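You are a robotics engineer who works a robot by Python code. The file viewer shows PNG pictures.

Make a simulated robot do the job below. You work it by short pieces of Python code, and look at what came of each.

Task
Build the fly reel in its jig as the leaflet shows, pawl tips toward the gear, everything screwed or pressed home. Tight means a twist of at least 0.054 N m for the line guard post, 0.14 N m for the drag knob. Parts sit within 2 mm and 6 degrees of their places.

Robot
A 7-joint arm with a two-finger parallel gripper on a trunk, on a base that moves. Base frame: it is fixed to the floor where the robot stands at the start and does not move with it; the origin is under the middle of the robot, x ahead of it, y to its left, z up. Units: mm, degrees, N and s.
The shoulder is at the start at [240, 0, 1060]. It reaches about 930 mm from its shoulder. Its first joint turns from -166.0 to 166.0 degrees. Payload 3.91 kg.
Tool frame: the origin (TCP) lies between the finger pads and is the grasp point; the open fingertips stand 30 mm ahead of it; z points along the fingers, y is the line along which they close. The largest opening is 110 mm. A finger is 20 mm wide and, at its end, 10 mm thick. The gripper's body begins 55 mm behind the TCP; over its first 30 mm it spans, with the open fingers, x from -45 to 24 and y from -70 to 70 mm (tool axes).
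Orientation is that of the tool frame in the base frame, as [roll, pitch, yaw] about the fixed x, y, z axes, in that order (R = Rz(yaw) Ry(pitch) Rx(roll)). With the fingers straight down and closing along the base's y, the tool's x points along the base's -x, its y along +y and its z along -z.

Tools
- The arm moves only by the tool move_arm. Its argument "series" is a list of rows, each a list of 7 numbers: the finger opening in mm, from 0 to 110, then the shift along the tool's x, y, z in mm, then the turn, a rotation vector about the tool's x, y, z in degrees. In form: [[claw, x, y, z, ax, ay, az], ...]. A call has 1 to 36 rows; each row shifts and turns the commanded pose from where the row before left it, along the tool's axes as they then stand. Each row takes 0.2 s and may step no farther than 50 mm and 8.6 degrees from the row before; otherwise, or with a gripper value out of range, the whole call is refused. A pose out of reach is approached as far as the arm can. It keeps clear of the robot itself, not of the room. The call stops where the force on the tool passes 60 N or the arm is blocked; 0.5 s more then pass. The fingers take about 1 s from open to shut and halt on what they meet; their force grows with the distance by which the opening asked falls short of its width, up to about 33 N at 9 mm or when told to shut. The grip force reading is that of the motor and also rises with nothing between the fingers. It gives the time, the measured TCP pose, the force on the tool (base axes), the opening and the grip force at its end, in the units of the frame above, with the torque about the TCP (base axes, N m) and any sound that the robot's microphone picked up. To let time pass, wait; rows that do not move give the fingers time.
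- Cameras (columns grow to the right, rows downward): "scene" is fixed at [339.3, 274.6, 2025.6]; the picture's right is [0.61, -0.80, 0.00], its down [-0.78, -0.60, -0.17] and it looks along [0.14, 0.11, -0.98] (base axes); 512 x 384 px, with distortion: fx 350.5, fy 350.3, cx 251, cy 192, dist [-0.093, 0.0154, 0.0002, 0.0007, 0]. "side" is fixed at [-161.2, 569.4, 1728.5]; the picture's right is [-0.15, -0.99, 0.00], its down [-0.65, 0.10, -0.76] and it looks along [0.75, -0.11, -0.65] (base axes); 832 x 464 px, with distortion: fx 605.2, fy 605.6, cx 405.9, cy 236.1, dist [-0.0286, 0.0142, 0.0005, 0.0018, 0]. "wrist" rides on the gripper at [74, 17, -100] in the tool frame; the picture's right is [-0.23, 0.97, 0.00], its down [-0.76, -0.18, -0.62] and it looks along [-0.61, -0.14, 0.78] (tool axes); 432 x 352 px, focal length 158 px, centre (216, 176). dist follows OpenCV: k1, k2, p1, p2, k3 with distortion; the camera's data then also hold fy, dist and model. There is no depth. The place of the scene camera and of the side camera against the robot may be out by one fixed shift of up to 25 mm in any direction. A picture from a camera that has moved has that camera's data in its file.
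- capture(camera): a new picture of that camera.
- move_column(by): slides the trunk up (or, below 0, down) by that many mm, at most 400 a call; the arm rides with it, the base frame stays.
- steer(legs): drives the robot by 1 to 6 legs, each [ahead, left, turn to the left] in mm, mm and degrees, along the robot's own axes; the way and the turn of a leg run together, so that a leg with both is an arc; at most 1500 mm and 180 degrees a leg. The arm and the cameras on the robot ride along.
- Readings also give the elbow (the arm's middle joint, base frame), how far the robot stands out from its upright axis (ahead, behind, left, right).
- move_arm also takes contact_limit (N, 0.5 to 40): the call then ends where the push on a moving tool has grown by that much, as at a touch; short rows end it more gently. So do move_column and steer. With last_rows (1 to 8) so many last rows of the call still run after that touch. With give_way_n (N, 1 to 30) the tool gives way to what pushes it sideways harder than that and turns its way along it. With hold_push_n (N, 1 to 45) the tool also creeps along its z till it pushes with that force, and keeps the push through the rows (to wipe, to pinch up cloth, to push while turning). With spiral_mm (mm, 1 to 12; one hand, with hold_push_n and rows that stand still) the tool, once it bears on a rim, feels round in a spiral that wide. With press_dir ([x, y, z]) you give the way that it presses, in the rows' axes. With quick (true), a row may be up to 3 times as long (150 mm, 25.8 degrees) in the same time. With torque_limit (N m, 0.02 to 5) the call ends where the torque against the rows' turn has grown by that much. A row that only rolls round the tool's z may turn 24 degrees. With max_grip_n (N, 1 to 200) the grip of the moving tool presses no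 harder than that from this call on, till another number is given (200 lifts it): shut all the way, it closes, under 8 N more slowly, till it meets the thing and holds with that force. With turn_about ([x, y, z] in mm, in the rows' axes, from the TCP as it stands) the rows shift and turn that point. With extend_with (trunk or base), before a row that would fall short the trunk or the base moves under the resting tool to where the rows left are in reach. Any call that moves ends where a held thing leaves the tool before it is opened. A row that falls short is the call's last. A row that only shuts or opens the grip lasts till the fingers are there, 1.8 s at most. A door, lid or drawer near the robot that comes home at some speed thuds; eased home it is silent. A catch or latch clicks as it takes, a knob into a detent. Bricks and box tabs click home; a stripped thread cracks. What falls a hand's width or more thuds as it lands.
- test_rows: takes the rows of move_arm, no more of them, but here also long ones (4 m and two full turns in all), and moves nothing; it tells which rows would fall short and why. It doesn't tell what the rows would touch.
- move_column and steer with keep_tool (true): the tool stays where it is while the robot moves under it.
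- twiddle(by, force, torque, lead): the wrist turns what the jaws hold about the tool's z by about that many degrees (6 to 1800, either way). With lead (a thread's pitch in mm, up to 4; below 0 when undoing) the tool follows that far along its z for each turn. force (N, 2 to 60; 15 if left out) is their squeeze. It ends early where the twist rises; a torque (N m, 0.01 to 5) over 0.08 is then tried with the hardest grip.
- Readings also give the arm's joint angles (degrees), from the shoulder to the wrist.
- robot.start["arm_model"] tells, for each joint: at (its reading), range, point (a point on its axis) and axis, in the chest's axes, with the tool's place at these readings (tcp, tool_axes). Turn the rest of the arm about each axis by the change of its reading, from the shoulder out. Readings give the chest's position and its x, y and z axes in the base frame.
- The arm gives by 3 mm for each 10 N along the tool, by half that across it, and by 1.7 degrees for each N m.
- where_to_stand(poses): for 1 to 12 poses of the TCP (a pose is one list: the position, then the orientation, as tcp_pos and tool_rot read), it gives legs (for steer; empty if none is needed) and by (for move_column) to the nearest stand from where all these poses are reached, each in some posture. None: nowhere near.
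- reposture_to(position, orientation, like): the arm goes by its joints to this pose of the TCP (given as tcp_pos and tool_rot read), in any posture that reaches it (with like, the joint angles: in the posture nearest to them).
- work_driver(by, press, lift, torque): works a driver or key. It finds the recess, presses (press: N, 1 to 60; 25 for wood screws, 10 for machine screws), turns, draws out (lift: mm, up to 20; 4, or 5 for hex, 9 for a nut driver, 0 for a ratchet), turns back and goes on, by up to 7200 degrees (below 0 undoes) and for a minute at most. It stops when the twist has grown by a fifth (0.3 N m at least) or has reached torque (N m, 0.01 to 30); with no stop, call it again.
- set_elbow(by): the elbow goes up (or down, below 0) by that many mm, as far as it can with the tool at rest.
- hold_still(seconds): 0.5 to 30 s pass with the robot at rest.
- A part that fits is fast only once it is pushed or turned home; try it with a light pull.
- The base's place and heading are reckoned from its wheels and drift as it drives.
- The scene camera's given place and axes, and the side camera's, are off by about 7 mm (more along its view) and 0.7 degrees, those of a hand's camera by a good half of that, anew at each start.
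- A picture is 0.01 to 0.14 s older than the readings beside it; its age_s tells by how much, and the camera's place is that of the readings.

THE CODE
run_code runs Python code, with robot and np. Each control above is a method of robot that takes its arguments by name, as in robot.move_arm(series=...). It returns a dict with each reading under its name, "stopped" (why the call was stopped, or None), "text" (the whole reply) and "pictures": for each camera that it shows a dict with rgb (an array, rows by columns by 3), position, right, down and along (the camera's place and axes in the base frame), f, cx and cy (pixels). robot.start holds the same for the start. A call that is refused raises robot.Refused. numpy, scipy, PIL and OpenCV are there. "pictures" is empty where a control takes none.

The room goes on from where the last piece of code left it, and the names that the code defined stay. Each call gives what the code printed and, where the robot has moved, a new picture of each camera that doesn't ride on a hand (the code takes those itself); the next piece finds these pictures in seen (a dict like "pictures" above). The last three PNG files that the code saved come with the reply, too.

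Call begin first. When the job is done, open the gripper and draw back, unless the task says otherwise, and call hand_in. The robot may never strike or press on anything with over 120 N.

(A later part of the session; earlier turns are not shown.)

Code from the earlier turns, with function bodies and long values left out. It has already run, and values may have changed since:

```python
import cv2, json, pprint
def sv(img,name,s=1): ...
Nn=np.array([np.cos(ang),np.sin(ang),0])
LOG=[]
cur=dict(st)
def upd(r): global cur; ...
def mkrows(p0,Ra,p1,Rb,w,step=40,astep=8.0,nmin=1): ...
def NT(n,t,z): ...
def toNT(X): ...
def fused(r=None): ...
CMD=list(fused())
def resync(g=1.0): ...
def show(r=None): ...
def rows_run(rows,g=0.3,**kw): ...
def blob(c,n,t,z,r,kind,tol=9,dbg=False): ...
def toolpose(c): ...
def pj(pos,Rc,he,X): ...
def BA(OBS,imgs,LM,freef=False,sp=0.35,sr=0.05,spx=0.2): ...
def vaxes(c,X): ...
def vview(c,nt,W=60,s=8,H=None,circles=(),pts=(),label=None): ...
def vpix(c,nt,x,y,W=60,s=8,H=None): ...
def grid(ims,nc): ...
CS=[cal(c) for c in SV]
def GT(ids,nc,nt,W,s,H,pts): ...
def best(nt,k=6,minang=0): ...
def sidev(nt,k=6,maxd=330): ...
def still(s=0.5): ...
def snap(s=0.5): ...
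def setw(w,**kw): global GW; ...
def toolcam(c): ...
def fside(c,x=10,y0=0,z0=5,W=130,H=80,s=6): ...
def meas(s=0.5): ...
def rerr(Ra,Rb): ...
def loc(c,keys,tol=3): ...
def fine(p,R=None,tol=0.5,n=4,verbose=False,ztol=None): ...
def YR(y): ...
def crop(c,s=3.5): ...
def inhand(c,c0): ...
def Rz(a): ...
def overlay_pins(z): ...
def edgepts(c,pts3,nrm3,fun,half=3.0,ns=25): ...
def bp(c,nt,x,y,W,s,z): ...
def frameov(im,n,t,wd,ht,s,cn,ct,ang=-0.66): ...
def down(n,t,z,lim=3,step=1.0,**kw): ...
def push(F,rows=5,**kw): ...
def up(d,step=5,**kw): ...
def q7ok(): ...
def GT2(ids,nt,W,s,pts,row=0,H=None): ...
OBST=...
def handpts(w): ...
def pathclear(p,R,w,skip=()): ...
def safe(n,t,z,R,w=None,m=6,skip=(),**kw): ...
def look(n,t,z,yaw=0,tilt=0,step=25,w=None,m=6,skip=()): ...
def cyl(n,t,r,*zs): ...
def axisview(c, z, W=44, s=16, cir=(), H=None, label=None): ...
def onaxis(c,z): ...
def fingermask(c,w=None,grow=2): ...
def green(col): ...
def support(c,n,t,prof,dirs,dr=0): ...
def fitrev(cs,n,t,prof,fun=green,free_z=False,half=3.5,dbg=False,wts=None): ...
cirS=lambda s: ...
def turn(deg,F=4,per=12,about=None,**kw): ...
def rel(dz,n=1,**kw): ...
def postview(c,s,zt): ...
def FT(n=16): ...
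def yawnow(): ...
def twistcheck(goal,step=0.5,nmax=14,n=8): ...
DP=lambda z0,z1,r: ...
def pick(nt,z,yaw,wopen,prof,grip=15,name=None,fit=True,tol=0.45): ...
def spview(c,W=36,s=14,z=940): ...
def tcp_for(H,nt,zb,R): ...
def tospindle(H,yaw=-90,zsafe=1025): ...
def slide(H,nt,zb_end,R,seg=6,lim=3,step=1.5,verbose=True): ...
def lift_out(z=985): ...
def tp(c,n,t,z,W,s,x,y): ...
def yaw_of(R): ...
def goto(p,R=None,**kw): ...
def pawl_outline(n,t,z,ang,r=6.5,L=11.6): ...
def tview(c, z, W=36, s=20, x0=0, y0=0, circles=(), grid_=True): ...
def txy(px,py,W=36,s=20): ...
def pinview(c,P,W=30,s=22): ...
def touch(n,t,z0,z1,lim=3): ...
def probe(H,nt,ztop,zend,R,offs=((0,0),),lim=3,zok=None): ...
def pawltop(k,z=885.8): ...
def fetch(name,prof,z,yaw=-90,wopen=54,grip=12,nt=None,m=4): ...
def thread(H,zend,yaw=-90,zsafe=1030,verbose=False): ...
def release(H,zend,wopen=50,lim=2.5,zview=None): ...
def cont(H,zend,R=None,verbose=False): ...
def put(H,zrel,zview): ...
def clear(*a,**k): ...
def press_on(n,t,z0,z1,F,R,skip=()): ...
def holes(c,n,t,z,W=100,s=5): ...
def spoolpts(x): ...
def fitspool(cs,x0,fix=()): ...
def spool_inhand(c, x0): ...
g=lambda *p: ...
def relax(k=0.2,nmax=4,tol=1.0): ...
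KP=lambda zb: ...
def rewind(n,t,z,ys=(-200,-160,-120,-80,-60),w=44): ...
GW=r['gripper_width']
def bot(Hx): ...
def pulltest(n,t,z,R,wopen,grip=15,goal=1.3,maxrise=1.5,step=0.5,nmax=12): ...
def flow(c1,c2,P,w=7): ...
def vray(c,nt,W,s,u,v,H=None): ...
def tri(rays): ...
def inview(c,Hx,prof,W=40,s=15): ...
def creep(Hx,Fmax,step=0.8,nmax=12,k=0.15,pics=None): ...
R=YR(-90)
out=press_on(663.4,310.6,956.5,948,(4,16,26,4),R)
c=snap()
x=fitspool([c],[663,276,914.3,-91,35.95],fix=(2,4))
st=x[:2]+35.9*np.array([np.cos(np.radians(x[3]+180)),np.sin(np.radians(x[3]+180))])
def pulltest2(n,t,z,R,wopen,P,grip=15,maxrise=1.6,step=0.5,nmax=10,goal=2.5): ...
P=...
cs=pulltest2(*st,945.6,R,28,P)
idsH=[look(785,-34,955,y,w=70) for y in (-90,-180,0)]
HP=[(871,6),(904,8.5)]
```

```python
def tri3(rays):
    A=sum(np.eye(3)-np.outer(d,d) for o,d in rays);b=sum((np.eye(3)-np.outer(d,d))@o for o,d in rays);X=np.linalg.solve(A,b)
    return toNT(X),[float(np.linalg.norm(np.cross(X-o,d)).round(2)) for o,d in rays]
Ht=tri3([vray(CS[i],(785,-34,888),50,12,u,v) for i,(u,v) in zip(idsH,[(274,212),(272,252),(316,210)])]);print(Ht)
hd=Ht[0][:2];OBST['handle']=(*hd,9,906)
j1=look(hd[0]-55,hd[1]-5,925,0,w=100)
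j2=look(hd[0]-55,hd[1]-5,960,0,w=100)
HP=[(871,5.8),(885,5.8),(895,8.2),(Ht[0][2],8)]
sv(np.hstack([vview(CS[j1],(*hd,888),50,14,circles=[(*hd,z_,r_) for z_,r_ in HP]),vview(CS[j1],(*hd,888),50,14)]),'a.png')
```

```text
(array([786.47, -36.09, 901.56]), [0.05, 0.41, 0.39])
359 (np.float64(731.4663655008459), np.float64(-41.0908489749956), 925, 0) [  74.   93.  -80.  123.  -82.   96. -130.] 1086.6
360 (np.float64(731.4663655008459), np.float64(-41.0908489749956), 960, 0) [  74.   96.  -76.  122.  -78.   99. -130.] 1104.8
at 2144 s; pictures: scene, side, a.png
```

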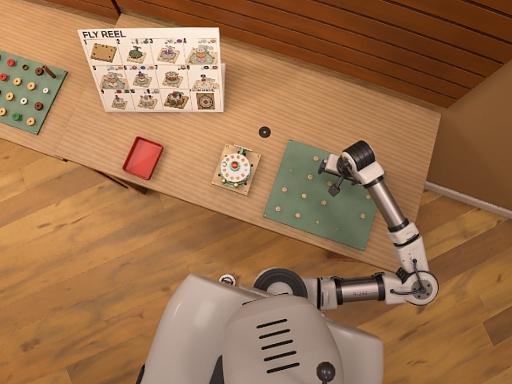

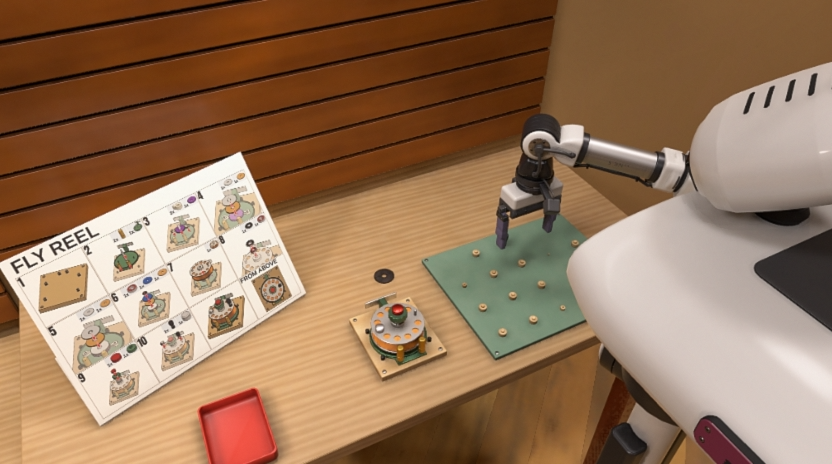

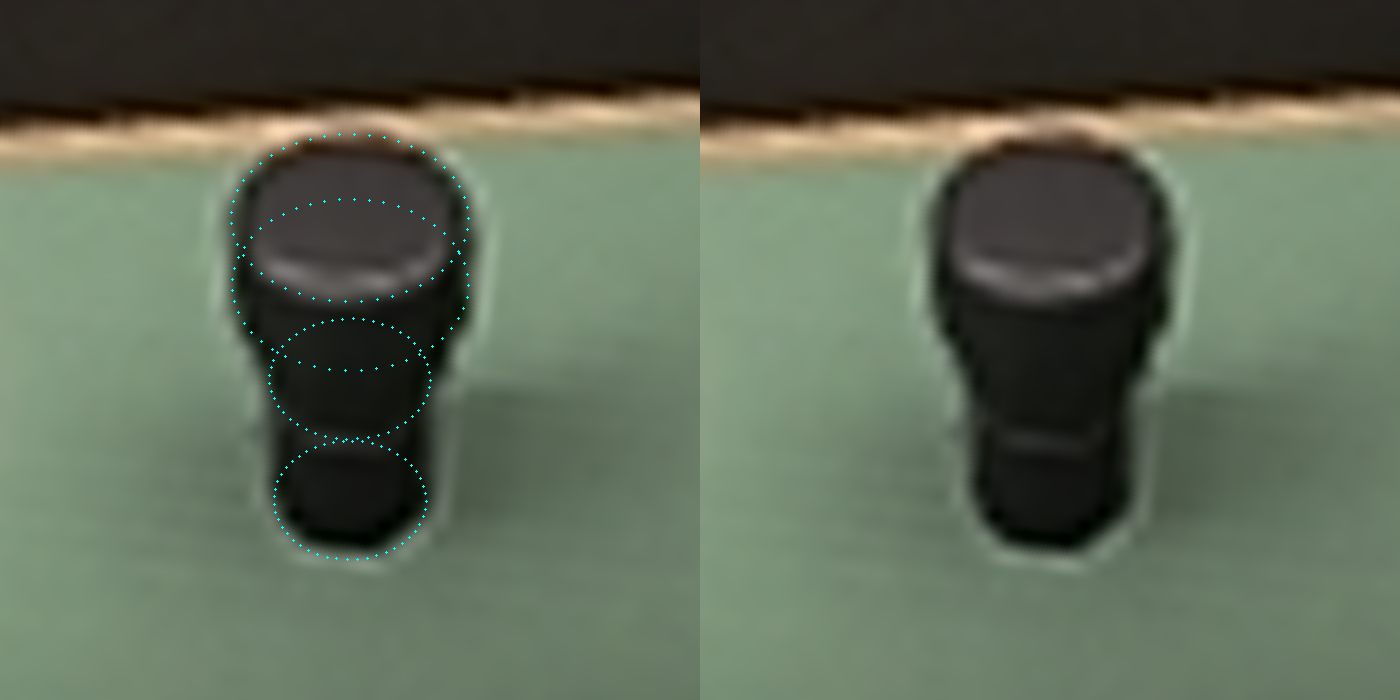

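```python
OBST['knob']=(662.6,275.8,17.5,944);OBST['red']=(662.6,275.8,11,953)
for y in (-90,60,70,80,90):
    print(y,[clear(NT(662.6,239.8,z),YR(y),w,skip=('pinA','spool')) for z in (958,961) for w in (16,24)])
HP=[(871,5.8),(885,5.8),(894,8.3),(900,8.3)]
R=YR(-90)
safe(*hd,960,YR(0),w=60);safe(*hd,945,R,w=32)
c1=fine(NT(*hd,936),R,tol=0.6)
down(*hd,919,step=3,lim=3,quiet=True);assert not cur['stopped']
c=fine(NT(*hd,917.5),R,tol=0.4,ztol=0.8)
print(c['tR'].T@(NT(*hd,871)-c['tp']))
sv(np.hstack([vview(k,(*hd,888),50,14,circles=[(*hd,z_,r_) for z_,r_ in HP]+[(*hd,901.6,7)]) for k in (c1,c)]),'a.png')
```

```text
-90 [(9.6, 'knob'), (11.0, 'knob'), (9.6, 'knob'), (11.0, 'knob')]
60 [(3.5, 'knob'), (3.5, 'knob'), (3.5, 'knob'), (3.5, 'knob')]
70 [(6.2, 'knob'), (6.2, 'knob'), (6.2, 'knob'), (6.2, 'knob')]
80 [(7.9, 'knob'), (8.4, 'knob'), (7.9, 'knob'), (8.4, 'knob')]
90 [(9.6, 'knob'), (11.0, 'knob'), (9.6, 'knob'), (11.0, 'knob')]
fine 0 err [ 0.19  0.56 -0.33] [0.03 0.05 0.16] img 361
fine 4 err [ 0.53  0.03 -0.45] [0.05 0.08 0.14] img 362
[-0.09 -0.48 46.05]
at 2155 s; pictures: scene, side, a.png
```

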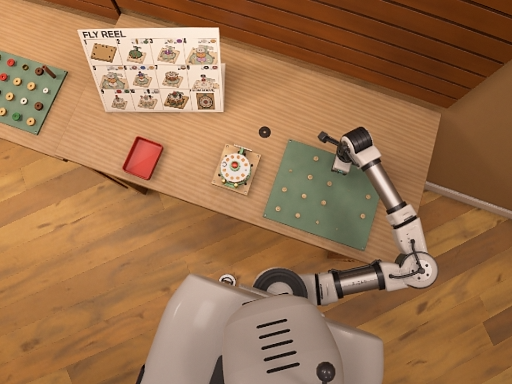

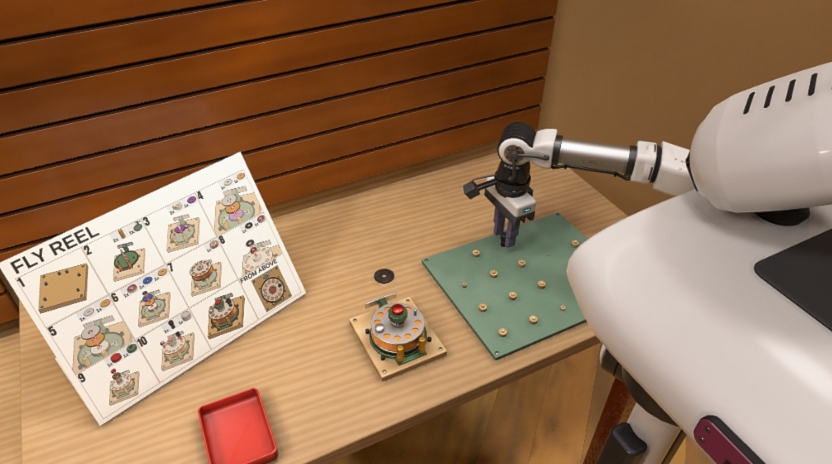

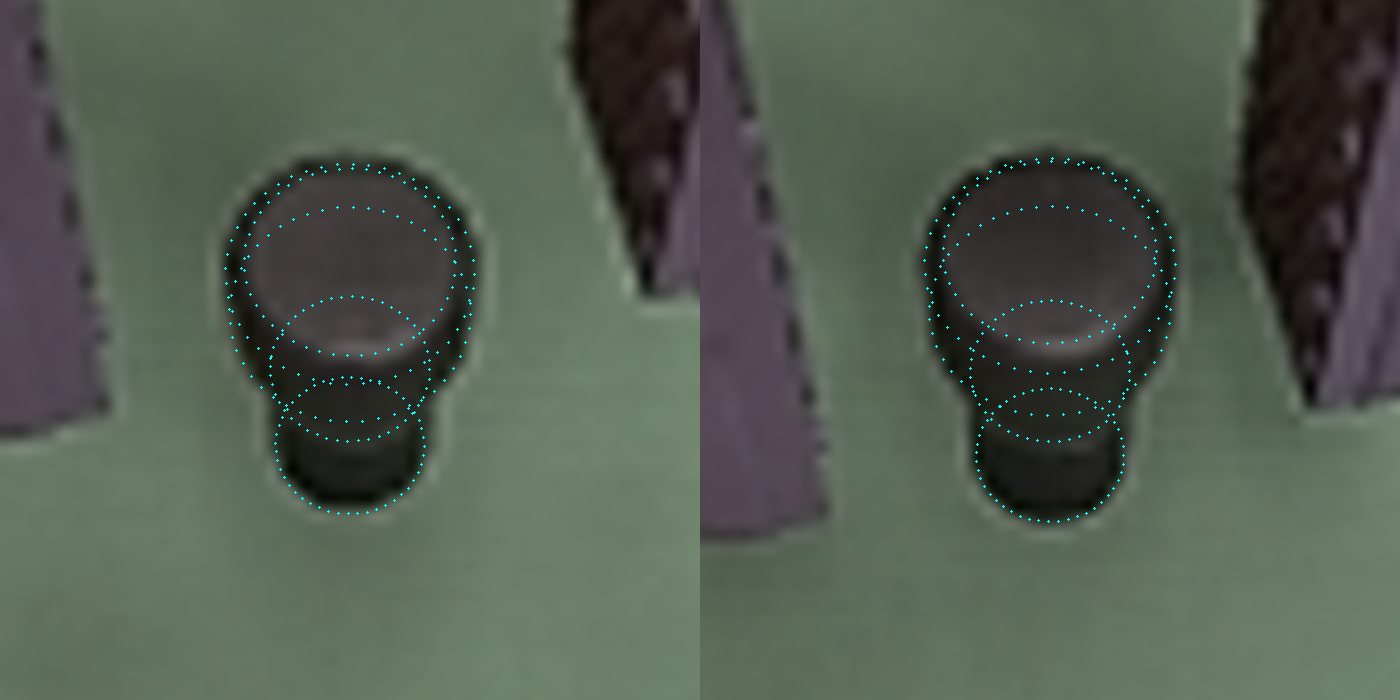

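```python
setw(24);setw(20.5);setw(0,max_grip_n=7.5);print(cur['gripper_width']);setw(0,max_grip_n=30);c3=snap();show()
up(8,step=2,g=0);up(32,step=10);c4=snap();show();OBST.pop('handle')
Hh={'off':np.array([-0.25,0.0,46.0])}
sv(np.hstack([inview(k,Hh,HP,W=50,s=14) for k in (c3,c4)]),'a.png')
```

```text
16.1
t 2158.1 NT [786.65 -36.47 916.93] rot [-179.9, 0.0, 107.8] F [0.3, 0.3, -0.8] T [-0.01, 0.0, -0.05] w 15.2 gf 30.0 q [67, 100, -87, 113, -80, 89, -44] ez 1122.9 stop None
t 2160.9 NT [786.99 -36.43 956.93] rot [-179.9, 0.0, 107.8] F [-0.4, 0.2, -0.6] T [-0.07, 0.0, 0.03] w 15.2 gf 30.1 q [67, 103, -83, 112, -76, 92, -45] ez 1141.4 stop None
at 2161 s; pictures: scene, side, a.png
```

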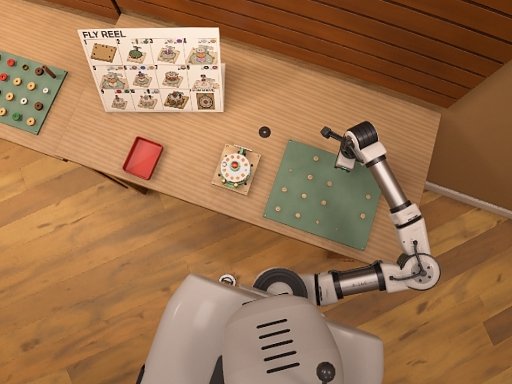

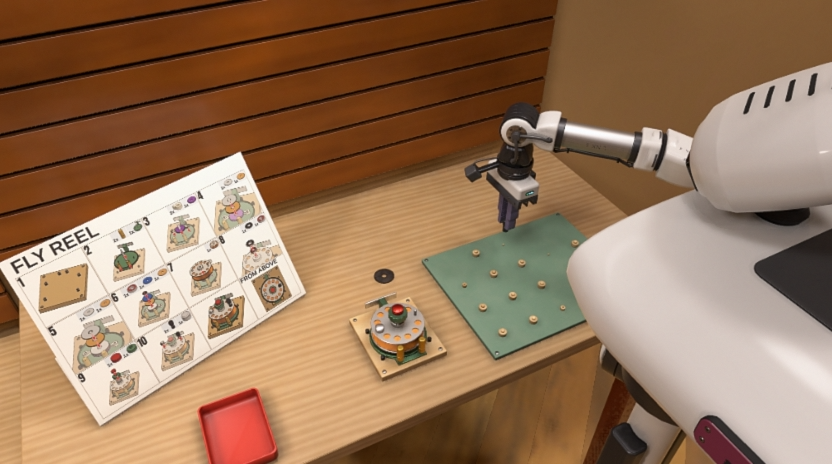

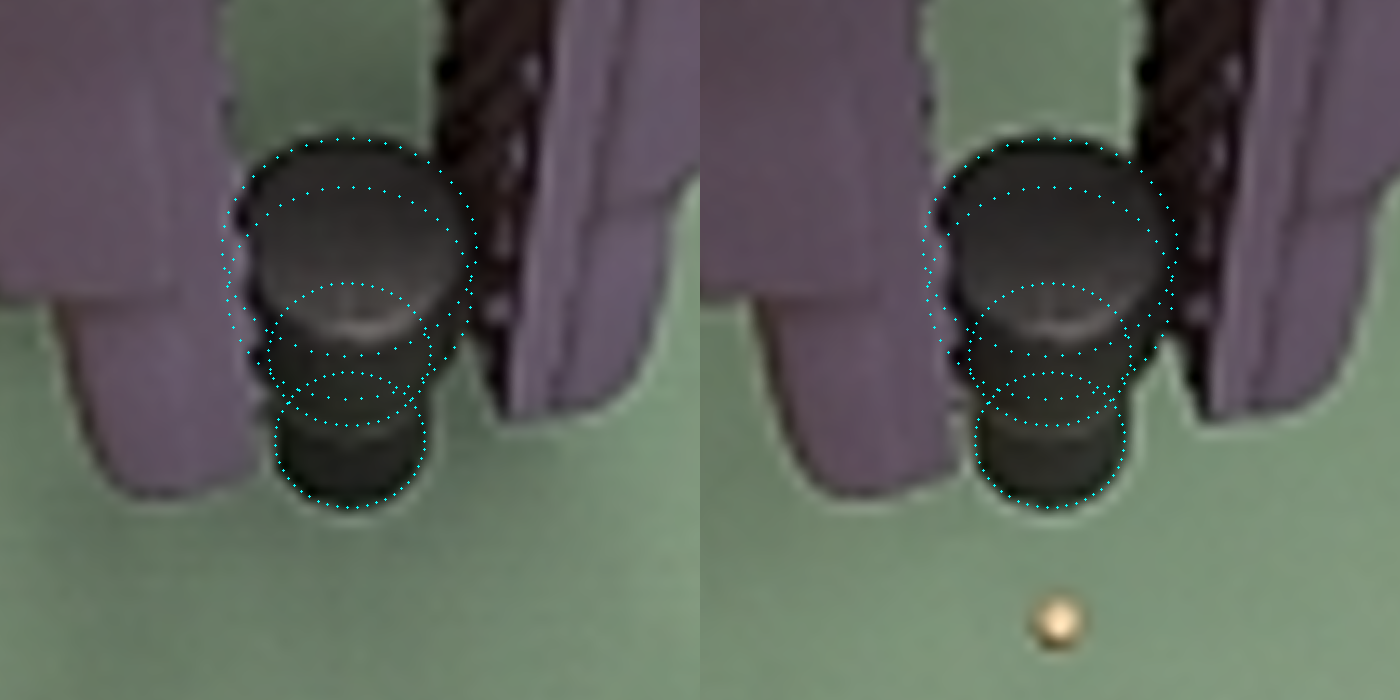

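```python
safe(*hd,1030,YR(-90));safe(662.6,239.8,1030,YR(-90));cA=snap()
safe(662.6,239.8,1020,YR(-10));cB=snap();show()
print(robot.test_rows(series=[[0,0,0,0,0,0,-85]])['text'])
```

```text
t 2169.4 NT [ 662.87  239.1  1019.44] rot [179.9, 0.2, -172.7] F [-0.2, 0.0, 0.0] T [-0.01, -0.02, 0.01] w 15.2 gf 30.5 q [32, 103, -70, 122, -68, 99, -75] ez 1151.8 stop None
every row is in reach
at 2169 s; pictures: scene, side
```

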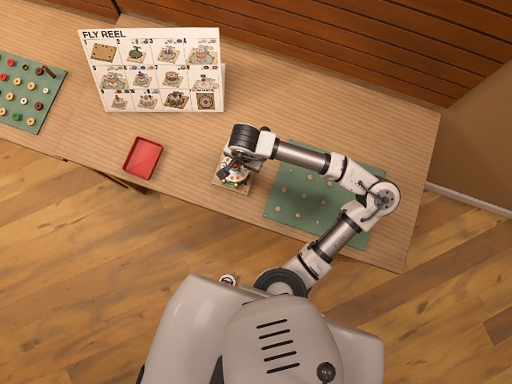

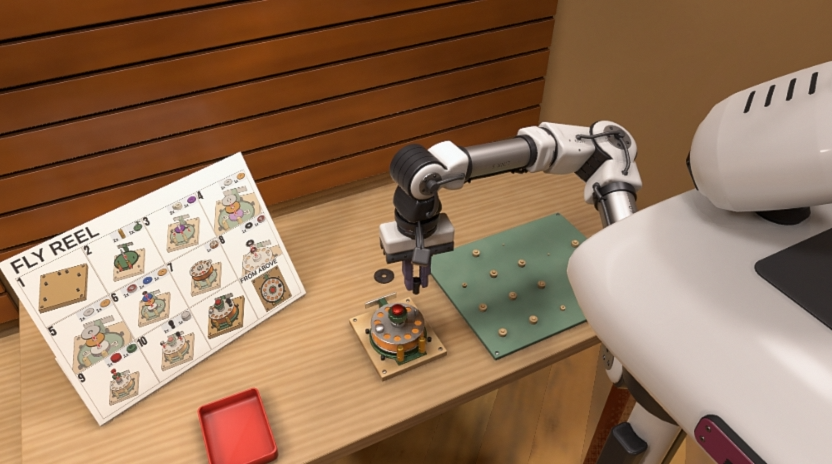

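```python
safe(662.6,239.8,1000,YR(-10));cB=snap()
R=YR(75)
safe(662.6,239.8,1000,R);cC=snap();show()
c=fine(tcp_for(Hh,(662.6,239.8),944,R),R,tol=0.6,n=2)
x=fitspool([cA,cB,cC,c],[662.5,275.8,914.3,-90,35.9],fix=(4,))
pn=x[:2]+35.9*np.array([np.cos(np.radians(x[3])),np.sin(np.radians(x[3]))]);print(pn)
b=toNT(c['tp']+c['tR']@Hh['off'])
sv(np.hstack([vview(k,(*pn,922),36,16,circles=[(*pn,914.3,2.3),(*pn,926,2.3)]) for k in (cB,cC,c)]),'a.png')
sv(np.hstack([vview(k,(*pn,922),36,16) for k in (cB,cC,c)]),'b.png');show()
```

```text
t 2174.3 NT [ 662.99  238.71 1001.45] rot [-179.9, 0.0, -87.6] F [1.2, 0.2, -0.3] T [0.04, 0.0, 0.01] w 15.2 gf 30.4 q [31, 97, -70, 124, -73, 102, -159] ez 1119.0 stop None
fine 2 err [-0.12 -0.3   0.42] [-0.   -0.12 -0.23] img 369
spool [663.34 275.67 913.63 -87.33  35.9 ] [10, 6, 2, 1] rms 0.2
[665.01 239.81]
t 2177.5 NT [662.26 239.2  991.02] rot [-179.9, 0.0, -87.6] F [0.2, -0.2, -0.5] T [0.03, -0.02, 0.0] w 15.2 gf 30.1 q [31, 97, -72, 125, -74, 101, -158] ez 1115.0 stop None
at 2178 s; pictures: scene, side, a.png, b.png
```

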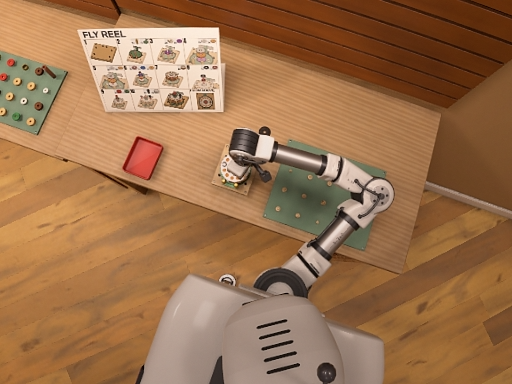

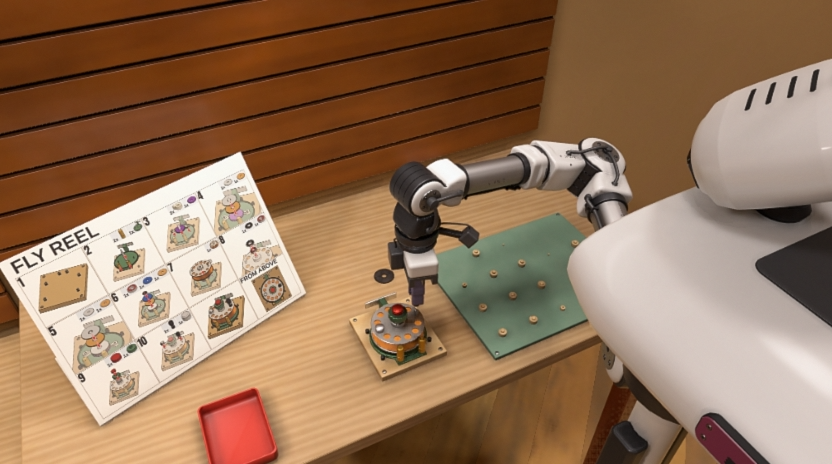

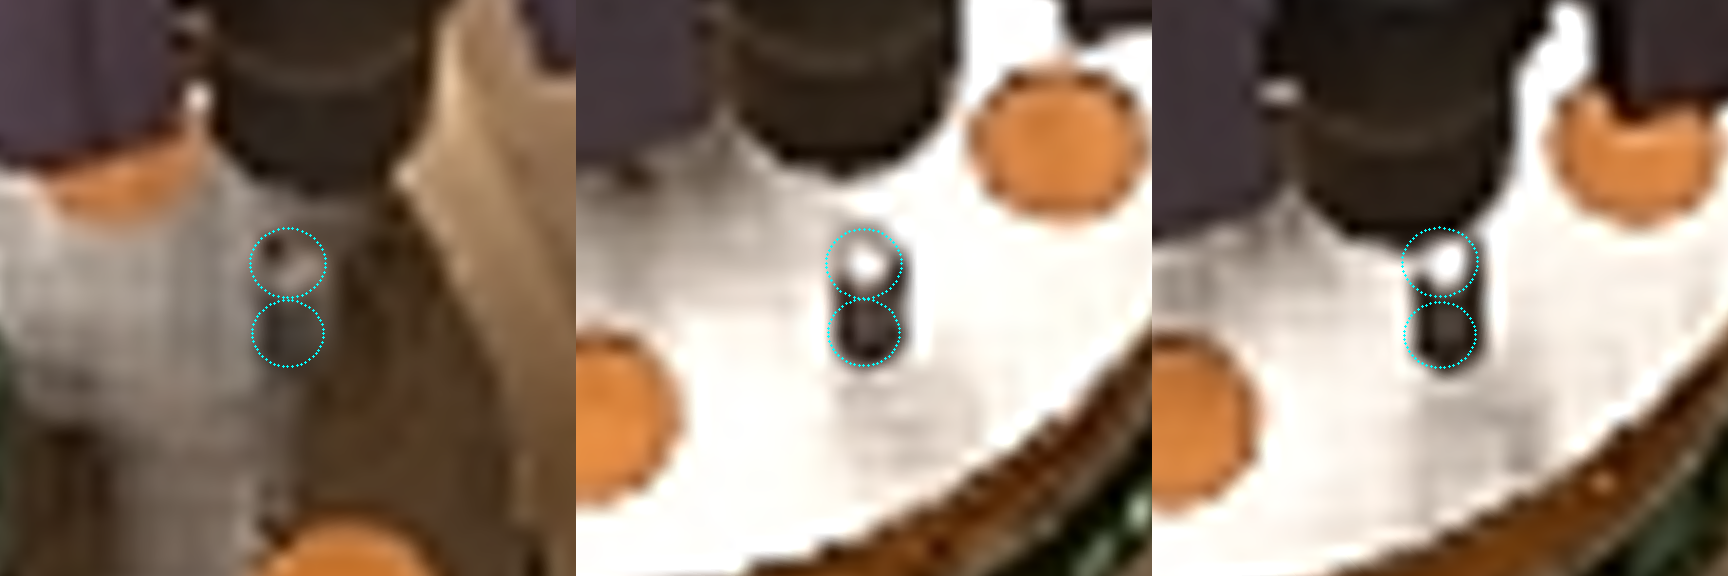

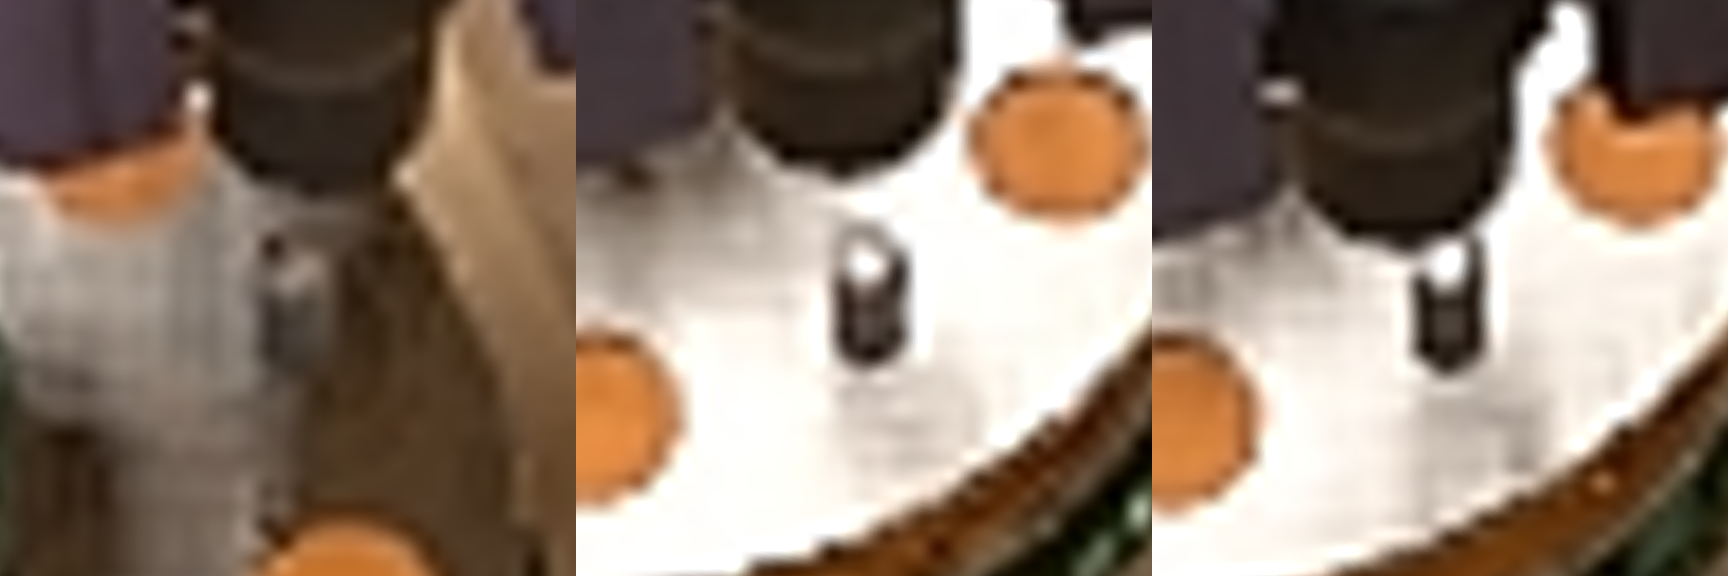

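```python
pn=np.array([665.4,239.65])
goto(tcp_for(Hh,pn,933,R),R,step=5,quiet=True,contact_limit=4)
c=fine(tcp_for(Hh,pn,929,R),R,tol=0.35,n=4,ztol=1)
b,stp=slide(Hh,pn,914.5,R,seg=2,lim=2.5,step=0.5)
c2=snap();show()
def hview(k):
    cir=[np.array([k['tp']+k['tR']@(Hh['off']+[r_*np.cos(a),r_*np.sin(a),-(z_-871)]) for a in np.linspace(0,2*np.pi,48,endpoint=False)]) for z_,r_ in (HP[0],HP[-1])]
    return vview(k,(*pn,930),50,14,circles=cir+[(*pn,914.3,2.3)])
sv(np.hstack([hview(k) for k in (c,c2)]),'a.png')
```

```text
fine 1 err [ 0.09 -0.2  -0.27] [-0.   -0.12  0.25] img 370
   bottom [666.16 240.46 927.59] F [-0.2, -0.4, 0.2] 
   bottom [665.14 239.65 925.39] F [0.0, -0.7, 2.1] 
   bottom [664.43 239.88 925.7 ] F [-0.1, -0.5, 1.2] STOP
t 2184.8 NT [664.29 239.64 971.68] rot [-179.9, -0.1, -87.1] F [-0.1, -0.3, 1.0] T [-0.03, 0.01, -0.01] w 15.2 gf 30.1 q [31, 95, -74, 126, -76, 100, -159] ez 1105.1 stop None
at 2185 s; pictures: scene, side, a.png
```

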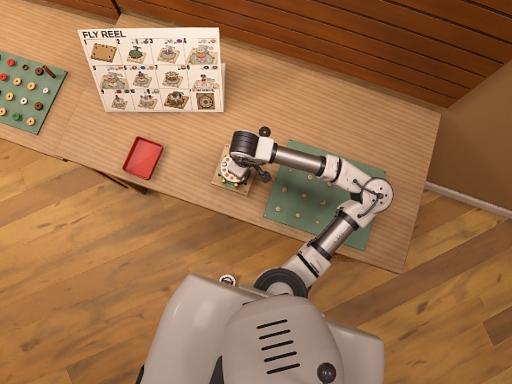

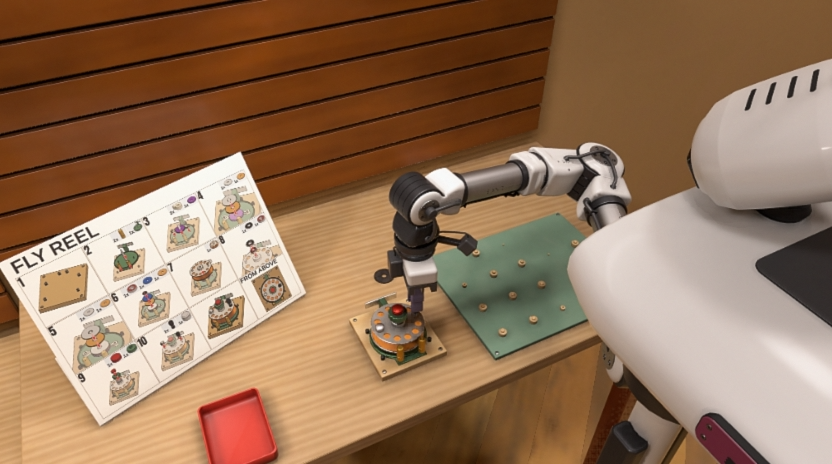

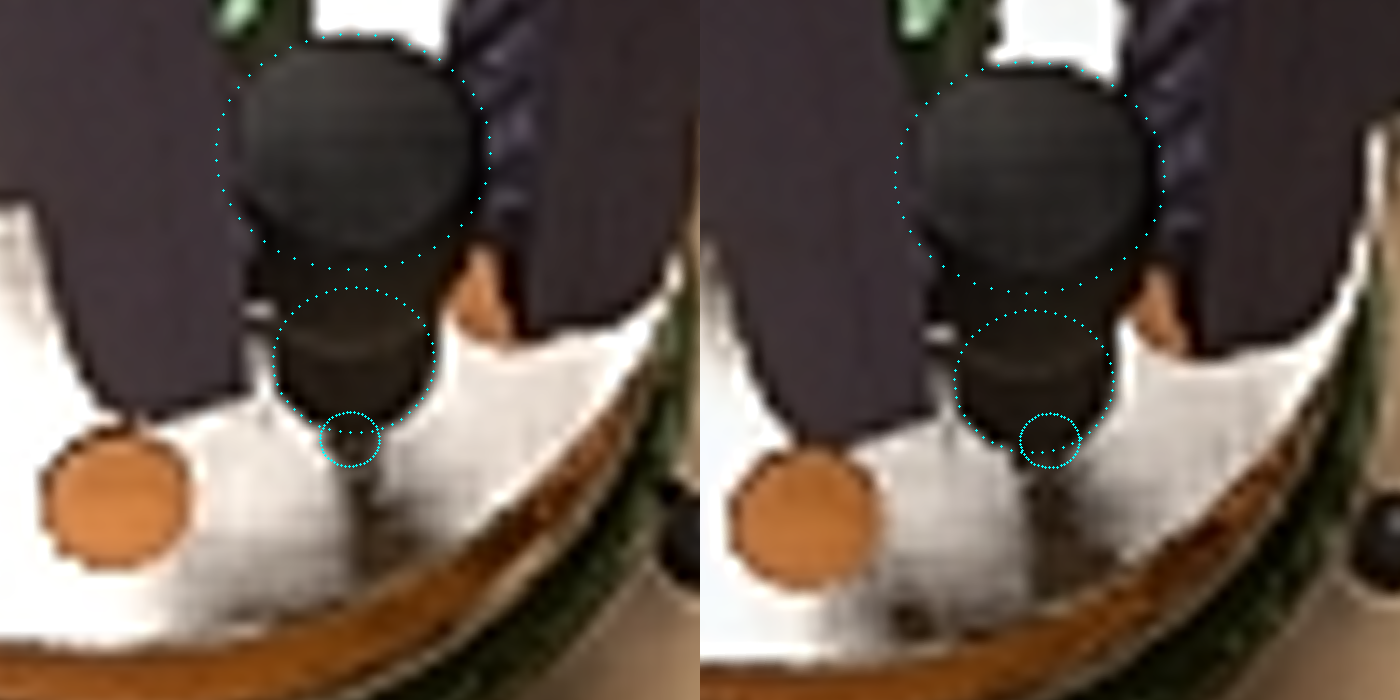

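```python
rel(2.0);up(10,step=3)
c1=fine(tcp_for(Hh,pn,948,R),R,tol=0.7,n=1)
goto(tcp_for(Hh,pn,956,R),R,step=5,quiet=True)
cs=[]
for y in (30,-15):
    safe(*pn,1004,YR(y));cs.append(snap())
safe(*pn,1004,YR(30));safe(*pn,1004,R);cs.append(snap())
cs.append(c1)
x=fitspool(cs,[663.3,275.7,914.3,-88,35.9],fix=(4,))
p2=x[:2]+35.9*np.array([np.cos(np.radians(x[3])),np.sin(np.radians(x[3]))]);print(p2)
sv(np.hstack([vview(k,(*p2,922),24,18,circles=[(*p2,914.3,2.3),(*p2,926,2.3)]) for k in cs]),'a.png')
sv(np.hstack([vview(k,(*p2,922),24,18) for k in cs]),'b.png');show()
```

```text
t 2185.7 NT [665.24 239.47 972.07] rot [-179.9, 0.0, -87.1] F [0.2, -0.2, 0.3] T [-0.01, -0.02, -0.02] w 15.2 gf 30.5 q [31, 95, -74, 125, -76, 100, -159] ez 1105.5 stop None
   mean F [0.02, 0.13, 0.29]
fine 1 err [-0.13  0.03  0.19] [-0.07 -0.12 -0.27] img 372
spool [663.61 275.02 915.59 -87.62  35.9 ] [3, 8, 1, 2] rms 0.23
[665.11 239.15]
t 2199.1 NT [ 666.48  240.33 1003.72] rot [180.0, 0.0, -87.5] F [0.0, 0.7, 0.5] T [0.02, -0.02, 0.01] w 15.2 gf 30.5 q [31, 97, -70, 123, -72, 103, -159] ez 1117.0 stop None
at 2199 s; pictures: scene, side, a.png, b.png
```

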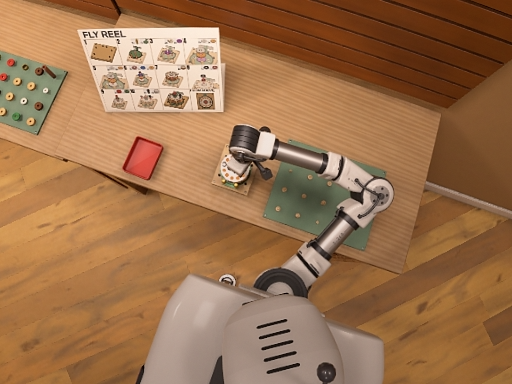

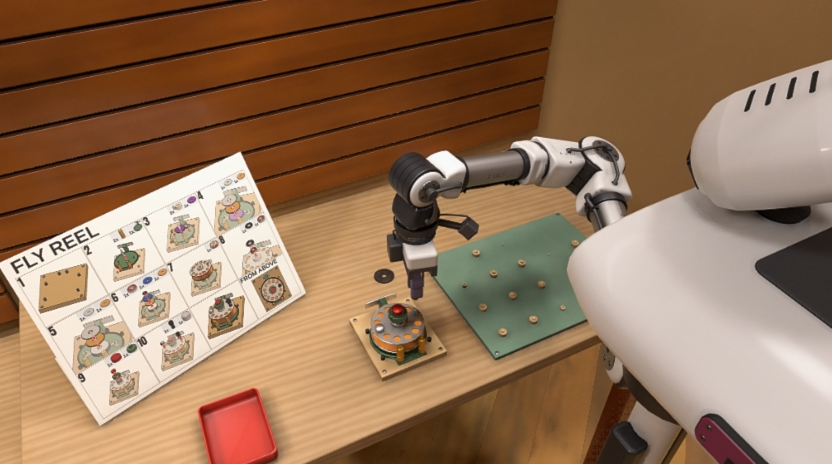

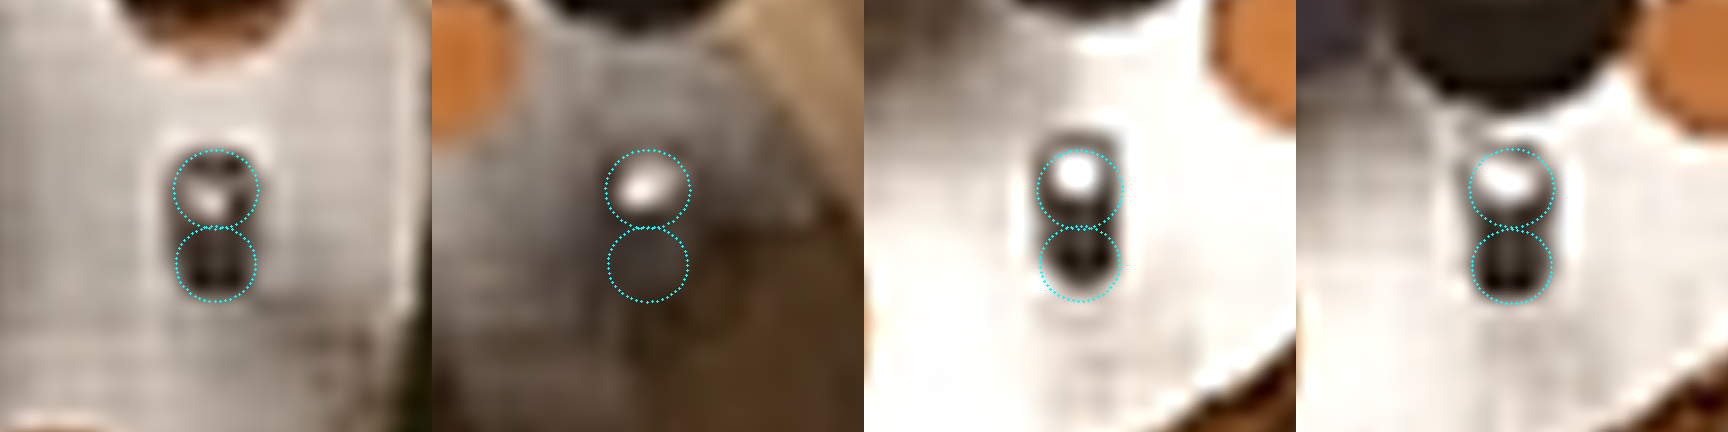

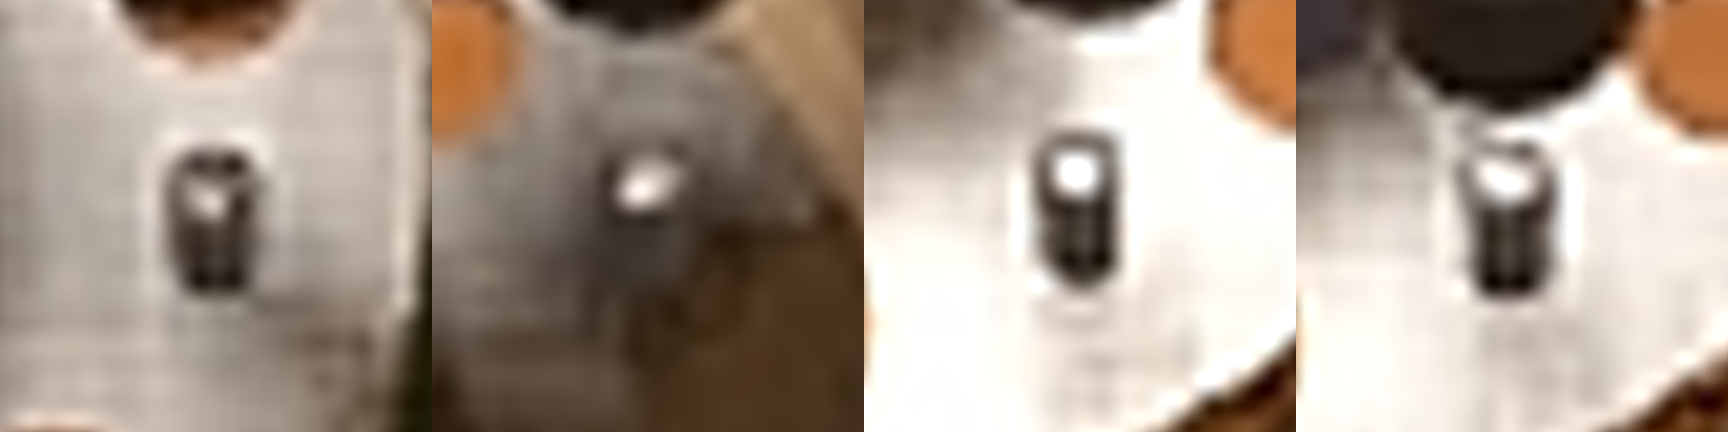

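```python
pn=np.array([665.05,239.3])
goto(tcp_for(Hh,pn,934,R),R,step=5,quiet=True,contact_limit=4)
def tryin(aim):
    c=fine(tcp_for(Hh,aim,928.0,R),R,tol=0.3,n=5,ztol=0.8)
    r=rows_run(mkrows(CMD[0],CMD[1],CMD[0]+[0,0,-5.5],CMD[1],GW,0.5),g=0,contact_limit=2);resync(1)
    b=bot(Hh);print('  landed',b,r['contact_force'],bool(r['stopped']));return b
for o in [(0,0),(0,-0.7),(0,0.7)]:
    b=tryin(pn+o)
    if b[2]<924: break
    rel(2.5)
c2=snap();sv(hview(c2),'a.png')
```

```text
fine 5 err [-0.66 -0.43 -0.07] [ 0.03  0.01 -0.12] img 376
  landed [664.92 239.03 922.24] [-0.7, 0.9, 0.3] False
at 2210 s; pictures: scene, side, a.png
```

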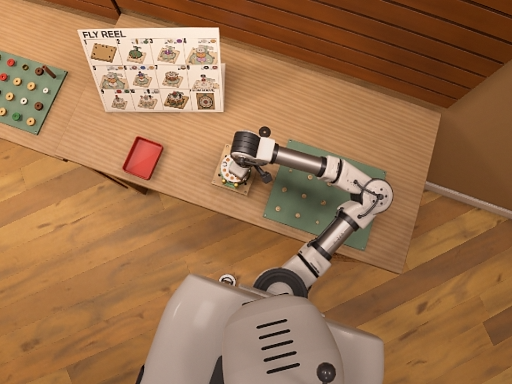

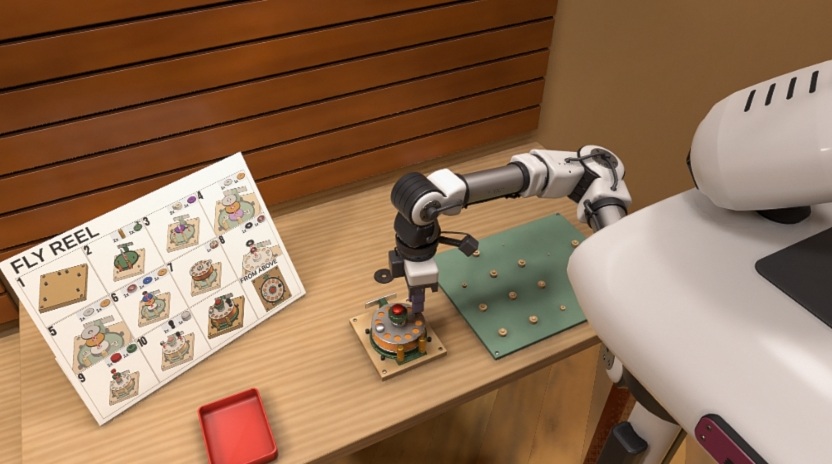

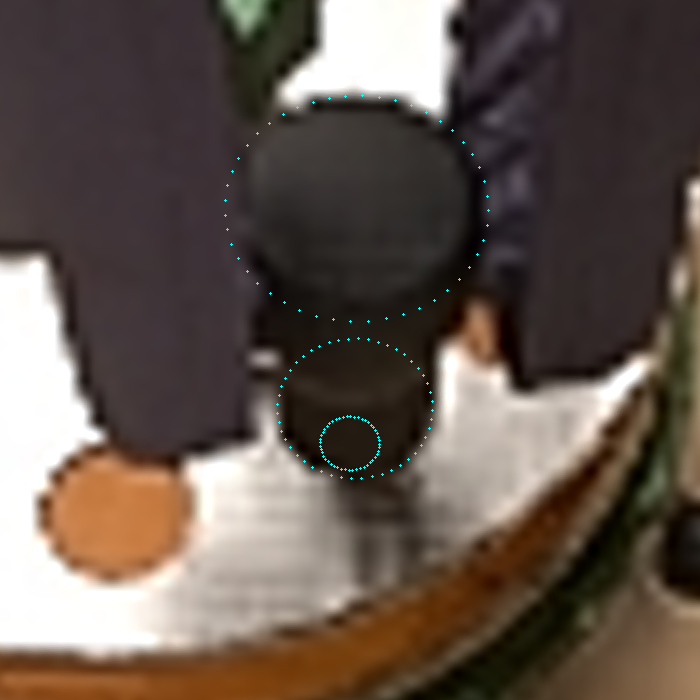

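```python
creep(Hh,3,step=1.2,nmax=4)
for i in range(3):
    if bot(Hh)[0]<663.6: break
    d=CMD[1].T@(-0.6*Nn)
    upd(robot.move_arm(series=[[GW,*d,0,0,0]]+[[GW,0,0,0,0,0,0]]*3));resync(1);print(bot(Hh),toNT(FT(3)[0]))
creep(Hh,9,step=0.9,nmax=14)
c2=snap();sv(hview(c2),'a.png')
```

```text
0 F [-0.6   1.46 -0.27] T [0.06 0.04 0.  ] [664.99 238.73 921.77] 15.2
1 F [-0.02 -0.06  0.13] T [0.01 0.01 0.  ] [665.06 239.03 920.68] 15.2
2 F [-0.19 -0.04  0.  ] T [-0.02  0.01  0.  ] [664.43 239.59 920.03] 15.2
3 F [ 0.14 -0.43 -0.03] T [ 0.  0. -0.] [664.76 239.39 918.99] 15.2
[664.53 239.15 917.23] [-0.21  0.42  0.2 ]
[663.74 239.92 917.16] [-0.27 -0.61  0.1 ]
[663.74 239.92 917.16] [ 0.1  -0.14  0.2 ]
0 F [ 0.54 -0.39  0.13] T [0.   0.01 0.02] [663.74 239.92 917.16] 15.2
1 F [-0.3   0.17  0.5 ] T [-0.01  0.01  0.01] [662.97 239.13 916.48] 15.2
2 F [ 0.19  0.15 -0.17] T [ 0.01 -0.01 -0.01] [662.97 239.13 916.48] 15.2
3 F [ 0.06 -0.02 -0.1 ] T [ 0.01 -0.01 -0.  ] [663.02 239.23 914.27] 15.2
4 F [-0.87  0.36  0.27] T [0.03 0.01 0.  ] [662.01 238.73 913.21] 15.2
5 F [0.01 0.45 1.03] T [0.04 0.   0.01] [661.51 238.91 912.27] 15.2
6 F [-0.45  0.64  1.57] T [ 0.05 -0.01 -0.01] [661.66 239.07 911.94] 15.2
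7 F [ 0.64 -0.7   5.23] T [ 0.05 -0.02  0.  ] [662.22 239.11 911.46] 15.2
8 F [-0.03 -0.52  8.  ] T [0.05 0.   0.  ] [662.15 239.04 911.59] 15.2
9 F [-2.05 -1.53 10.17] T [-0.02  0.07  0.01] [662.58 238.88 911.78] 15.2
at 2246 s; pictures: scene, side, a.png
```

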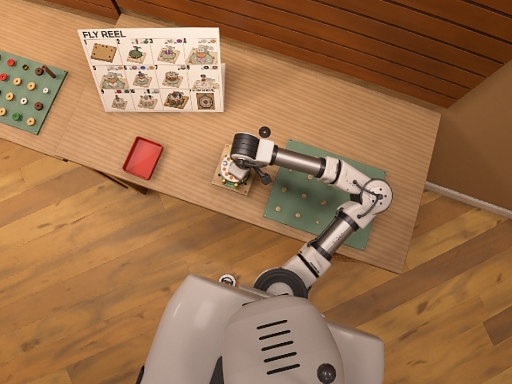

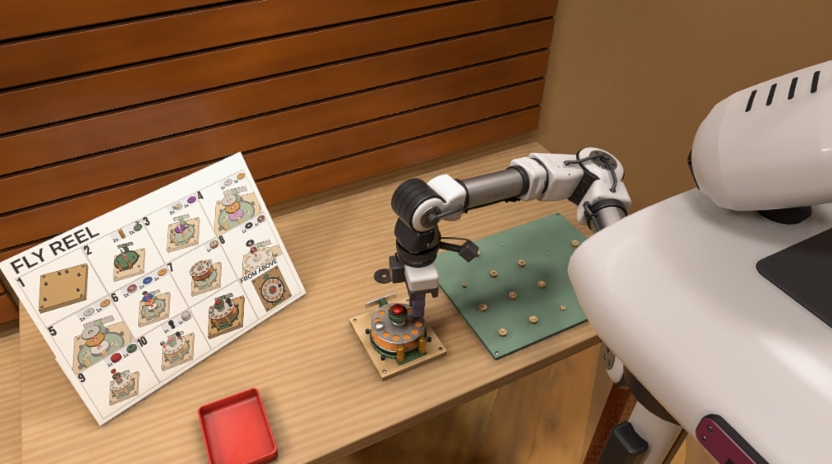

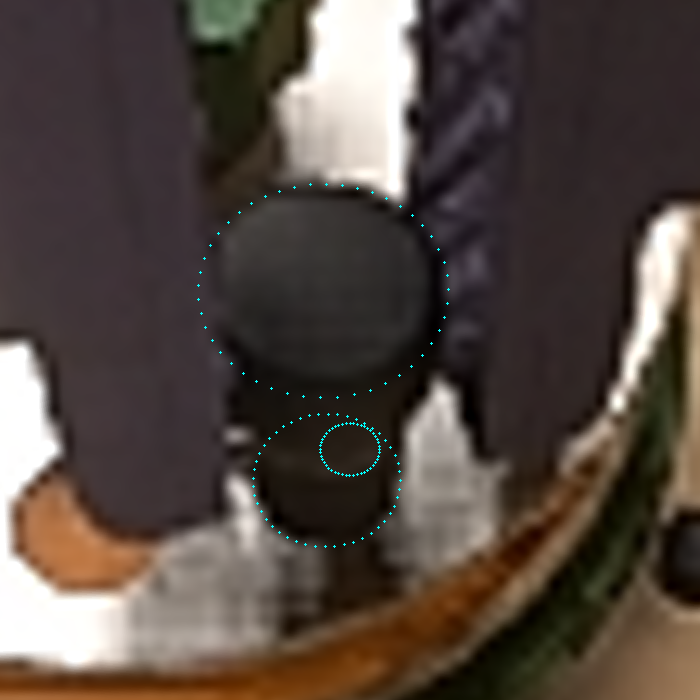

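```python
creep(Hh,21,step=0.8,nmax=10)
c2=snap();sv(hview(c2),'a.png');print([l.get('time_s') for l in LOG if any('sound' in k for k in l)])
```

```text
0 F [-1.53 -0.9  10.3 ] T [-0.02  0.09  0.02] [662.61 238.87 911.78] 15.2
1 F [-0.23 -0.7   9.7 ] T [ 0.02 -0.    0.01] [662.14 239.09 911.59] 15.2
2 F [ 0.37 -0.16 11.87] T [ 0.03 -0.02 -0.  ] [662.52 238.7  911.62] 15.2
3 F [-1.67 -1.13 15.13] T [0.01 0.09 0.04] [662.01 239.71 912.02] 15.2
4 F [-0.17 -0.61 17.13] T [ 0.01 -0.02  0.  ] [662.18 239.6  912.42] 15.2
5 F [-0.83 -1.34 19.33] T [-0.02  0.05  0.02] [661.86 239.57 912.  ] 15.2
6 F [-0.06 -0.93 19.23] T [-0.01 -0.   -0.02] [661.54 239.44 911.78] 15.2
7 F [ 0.42 -1.05 22.  ] T [-0.03 -0.02 -0.01] [661.39 239.21 912.23] 15.2
[]
at 2263 s; pictures: scene, side, a.png
```

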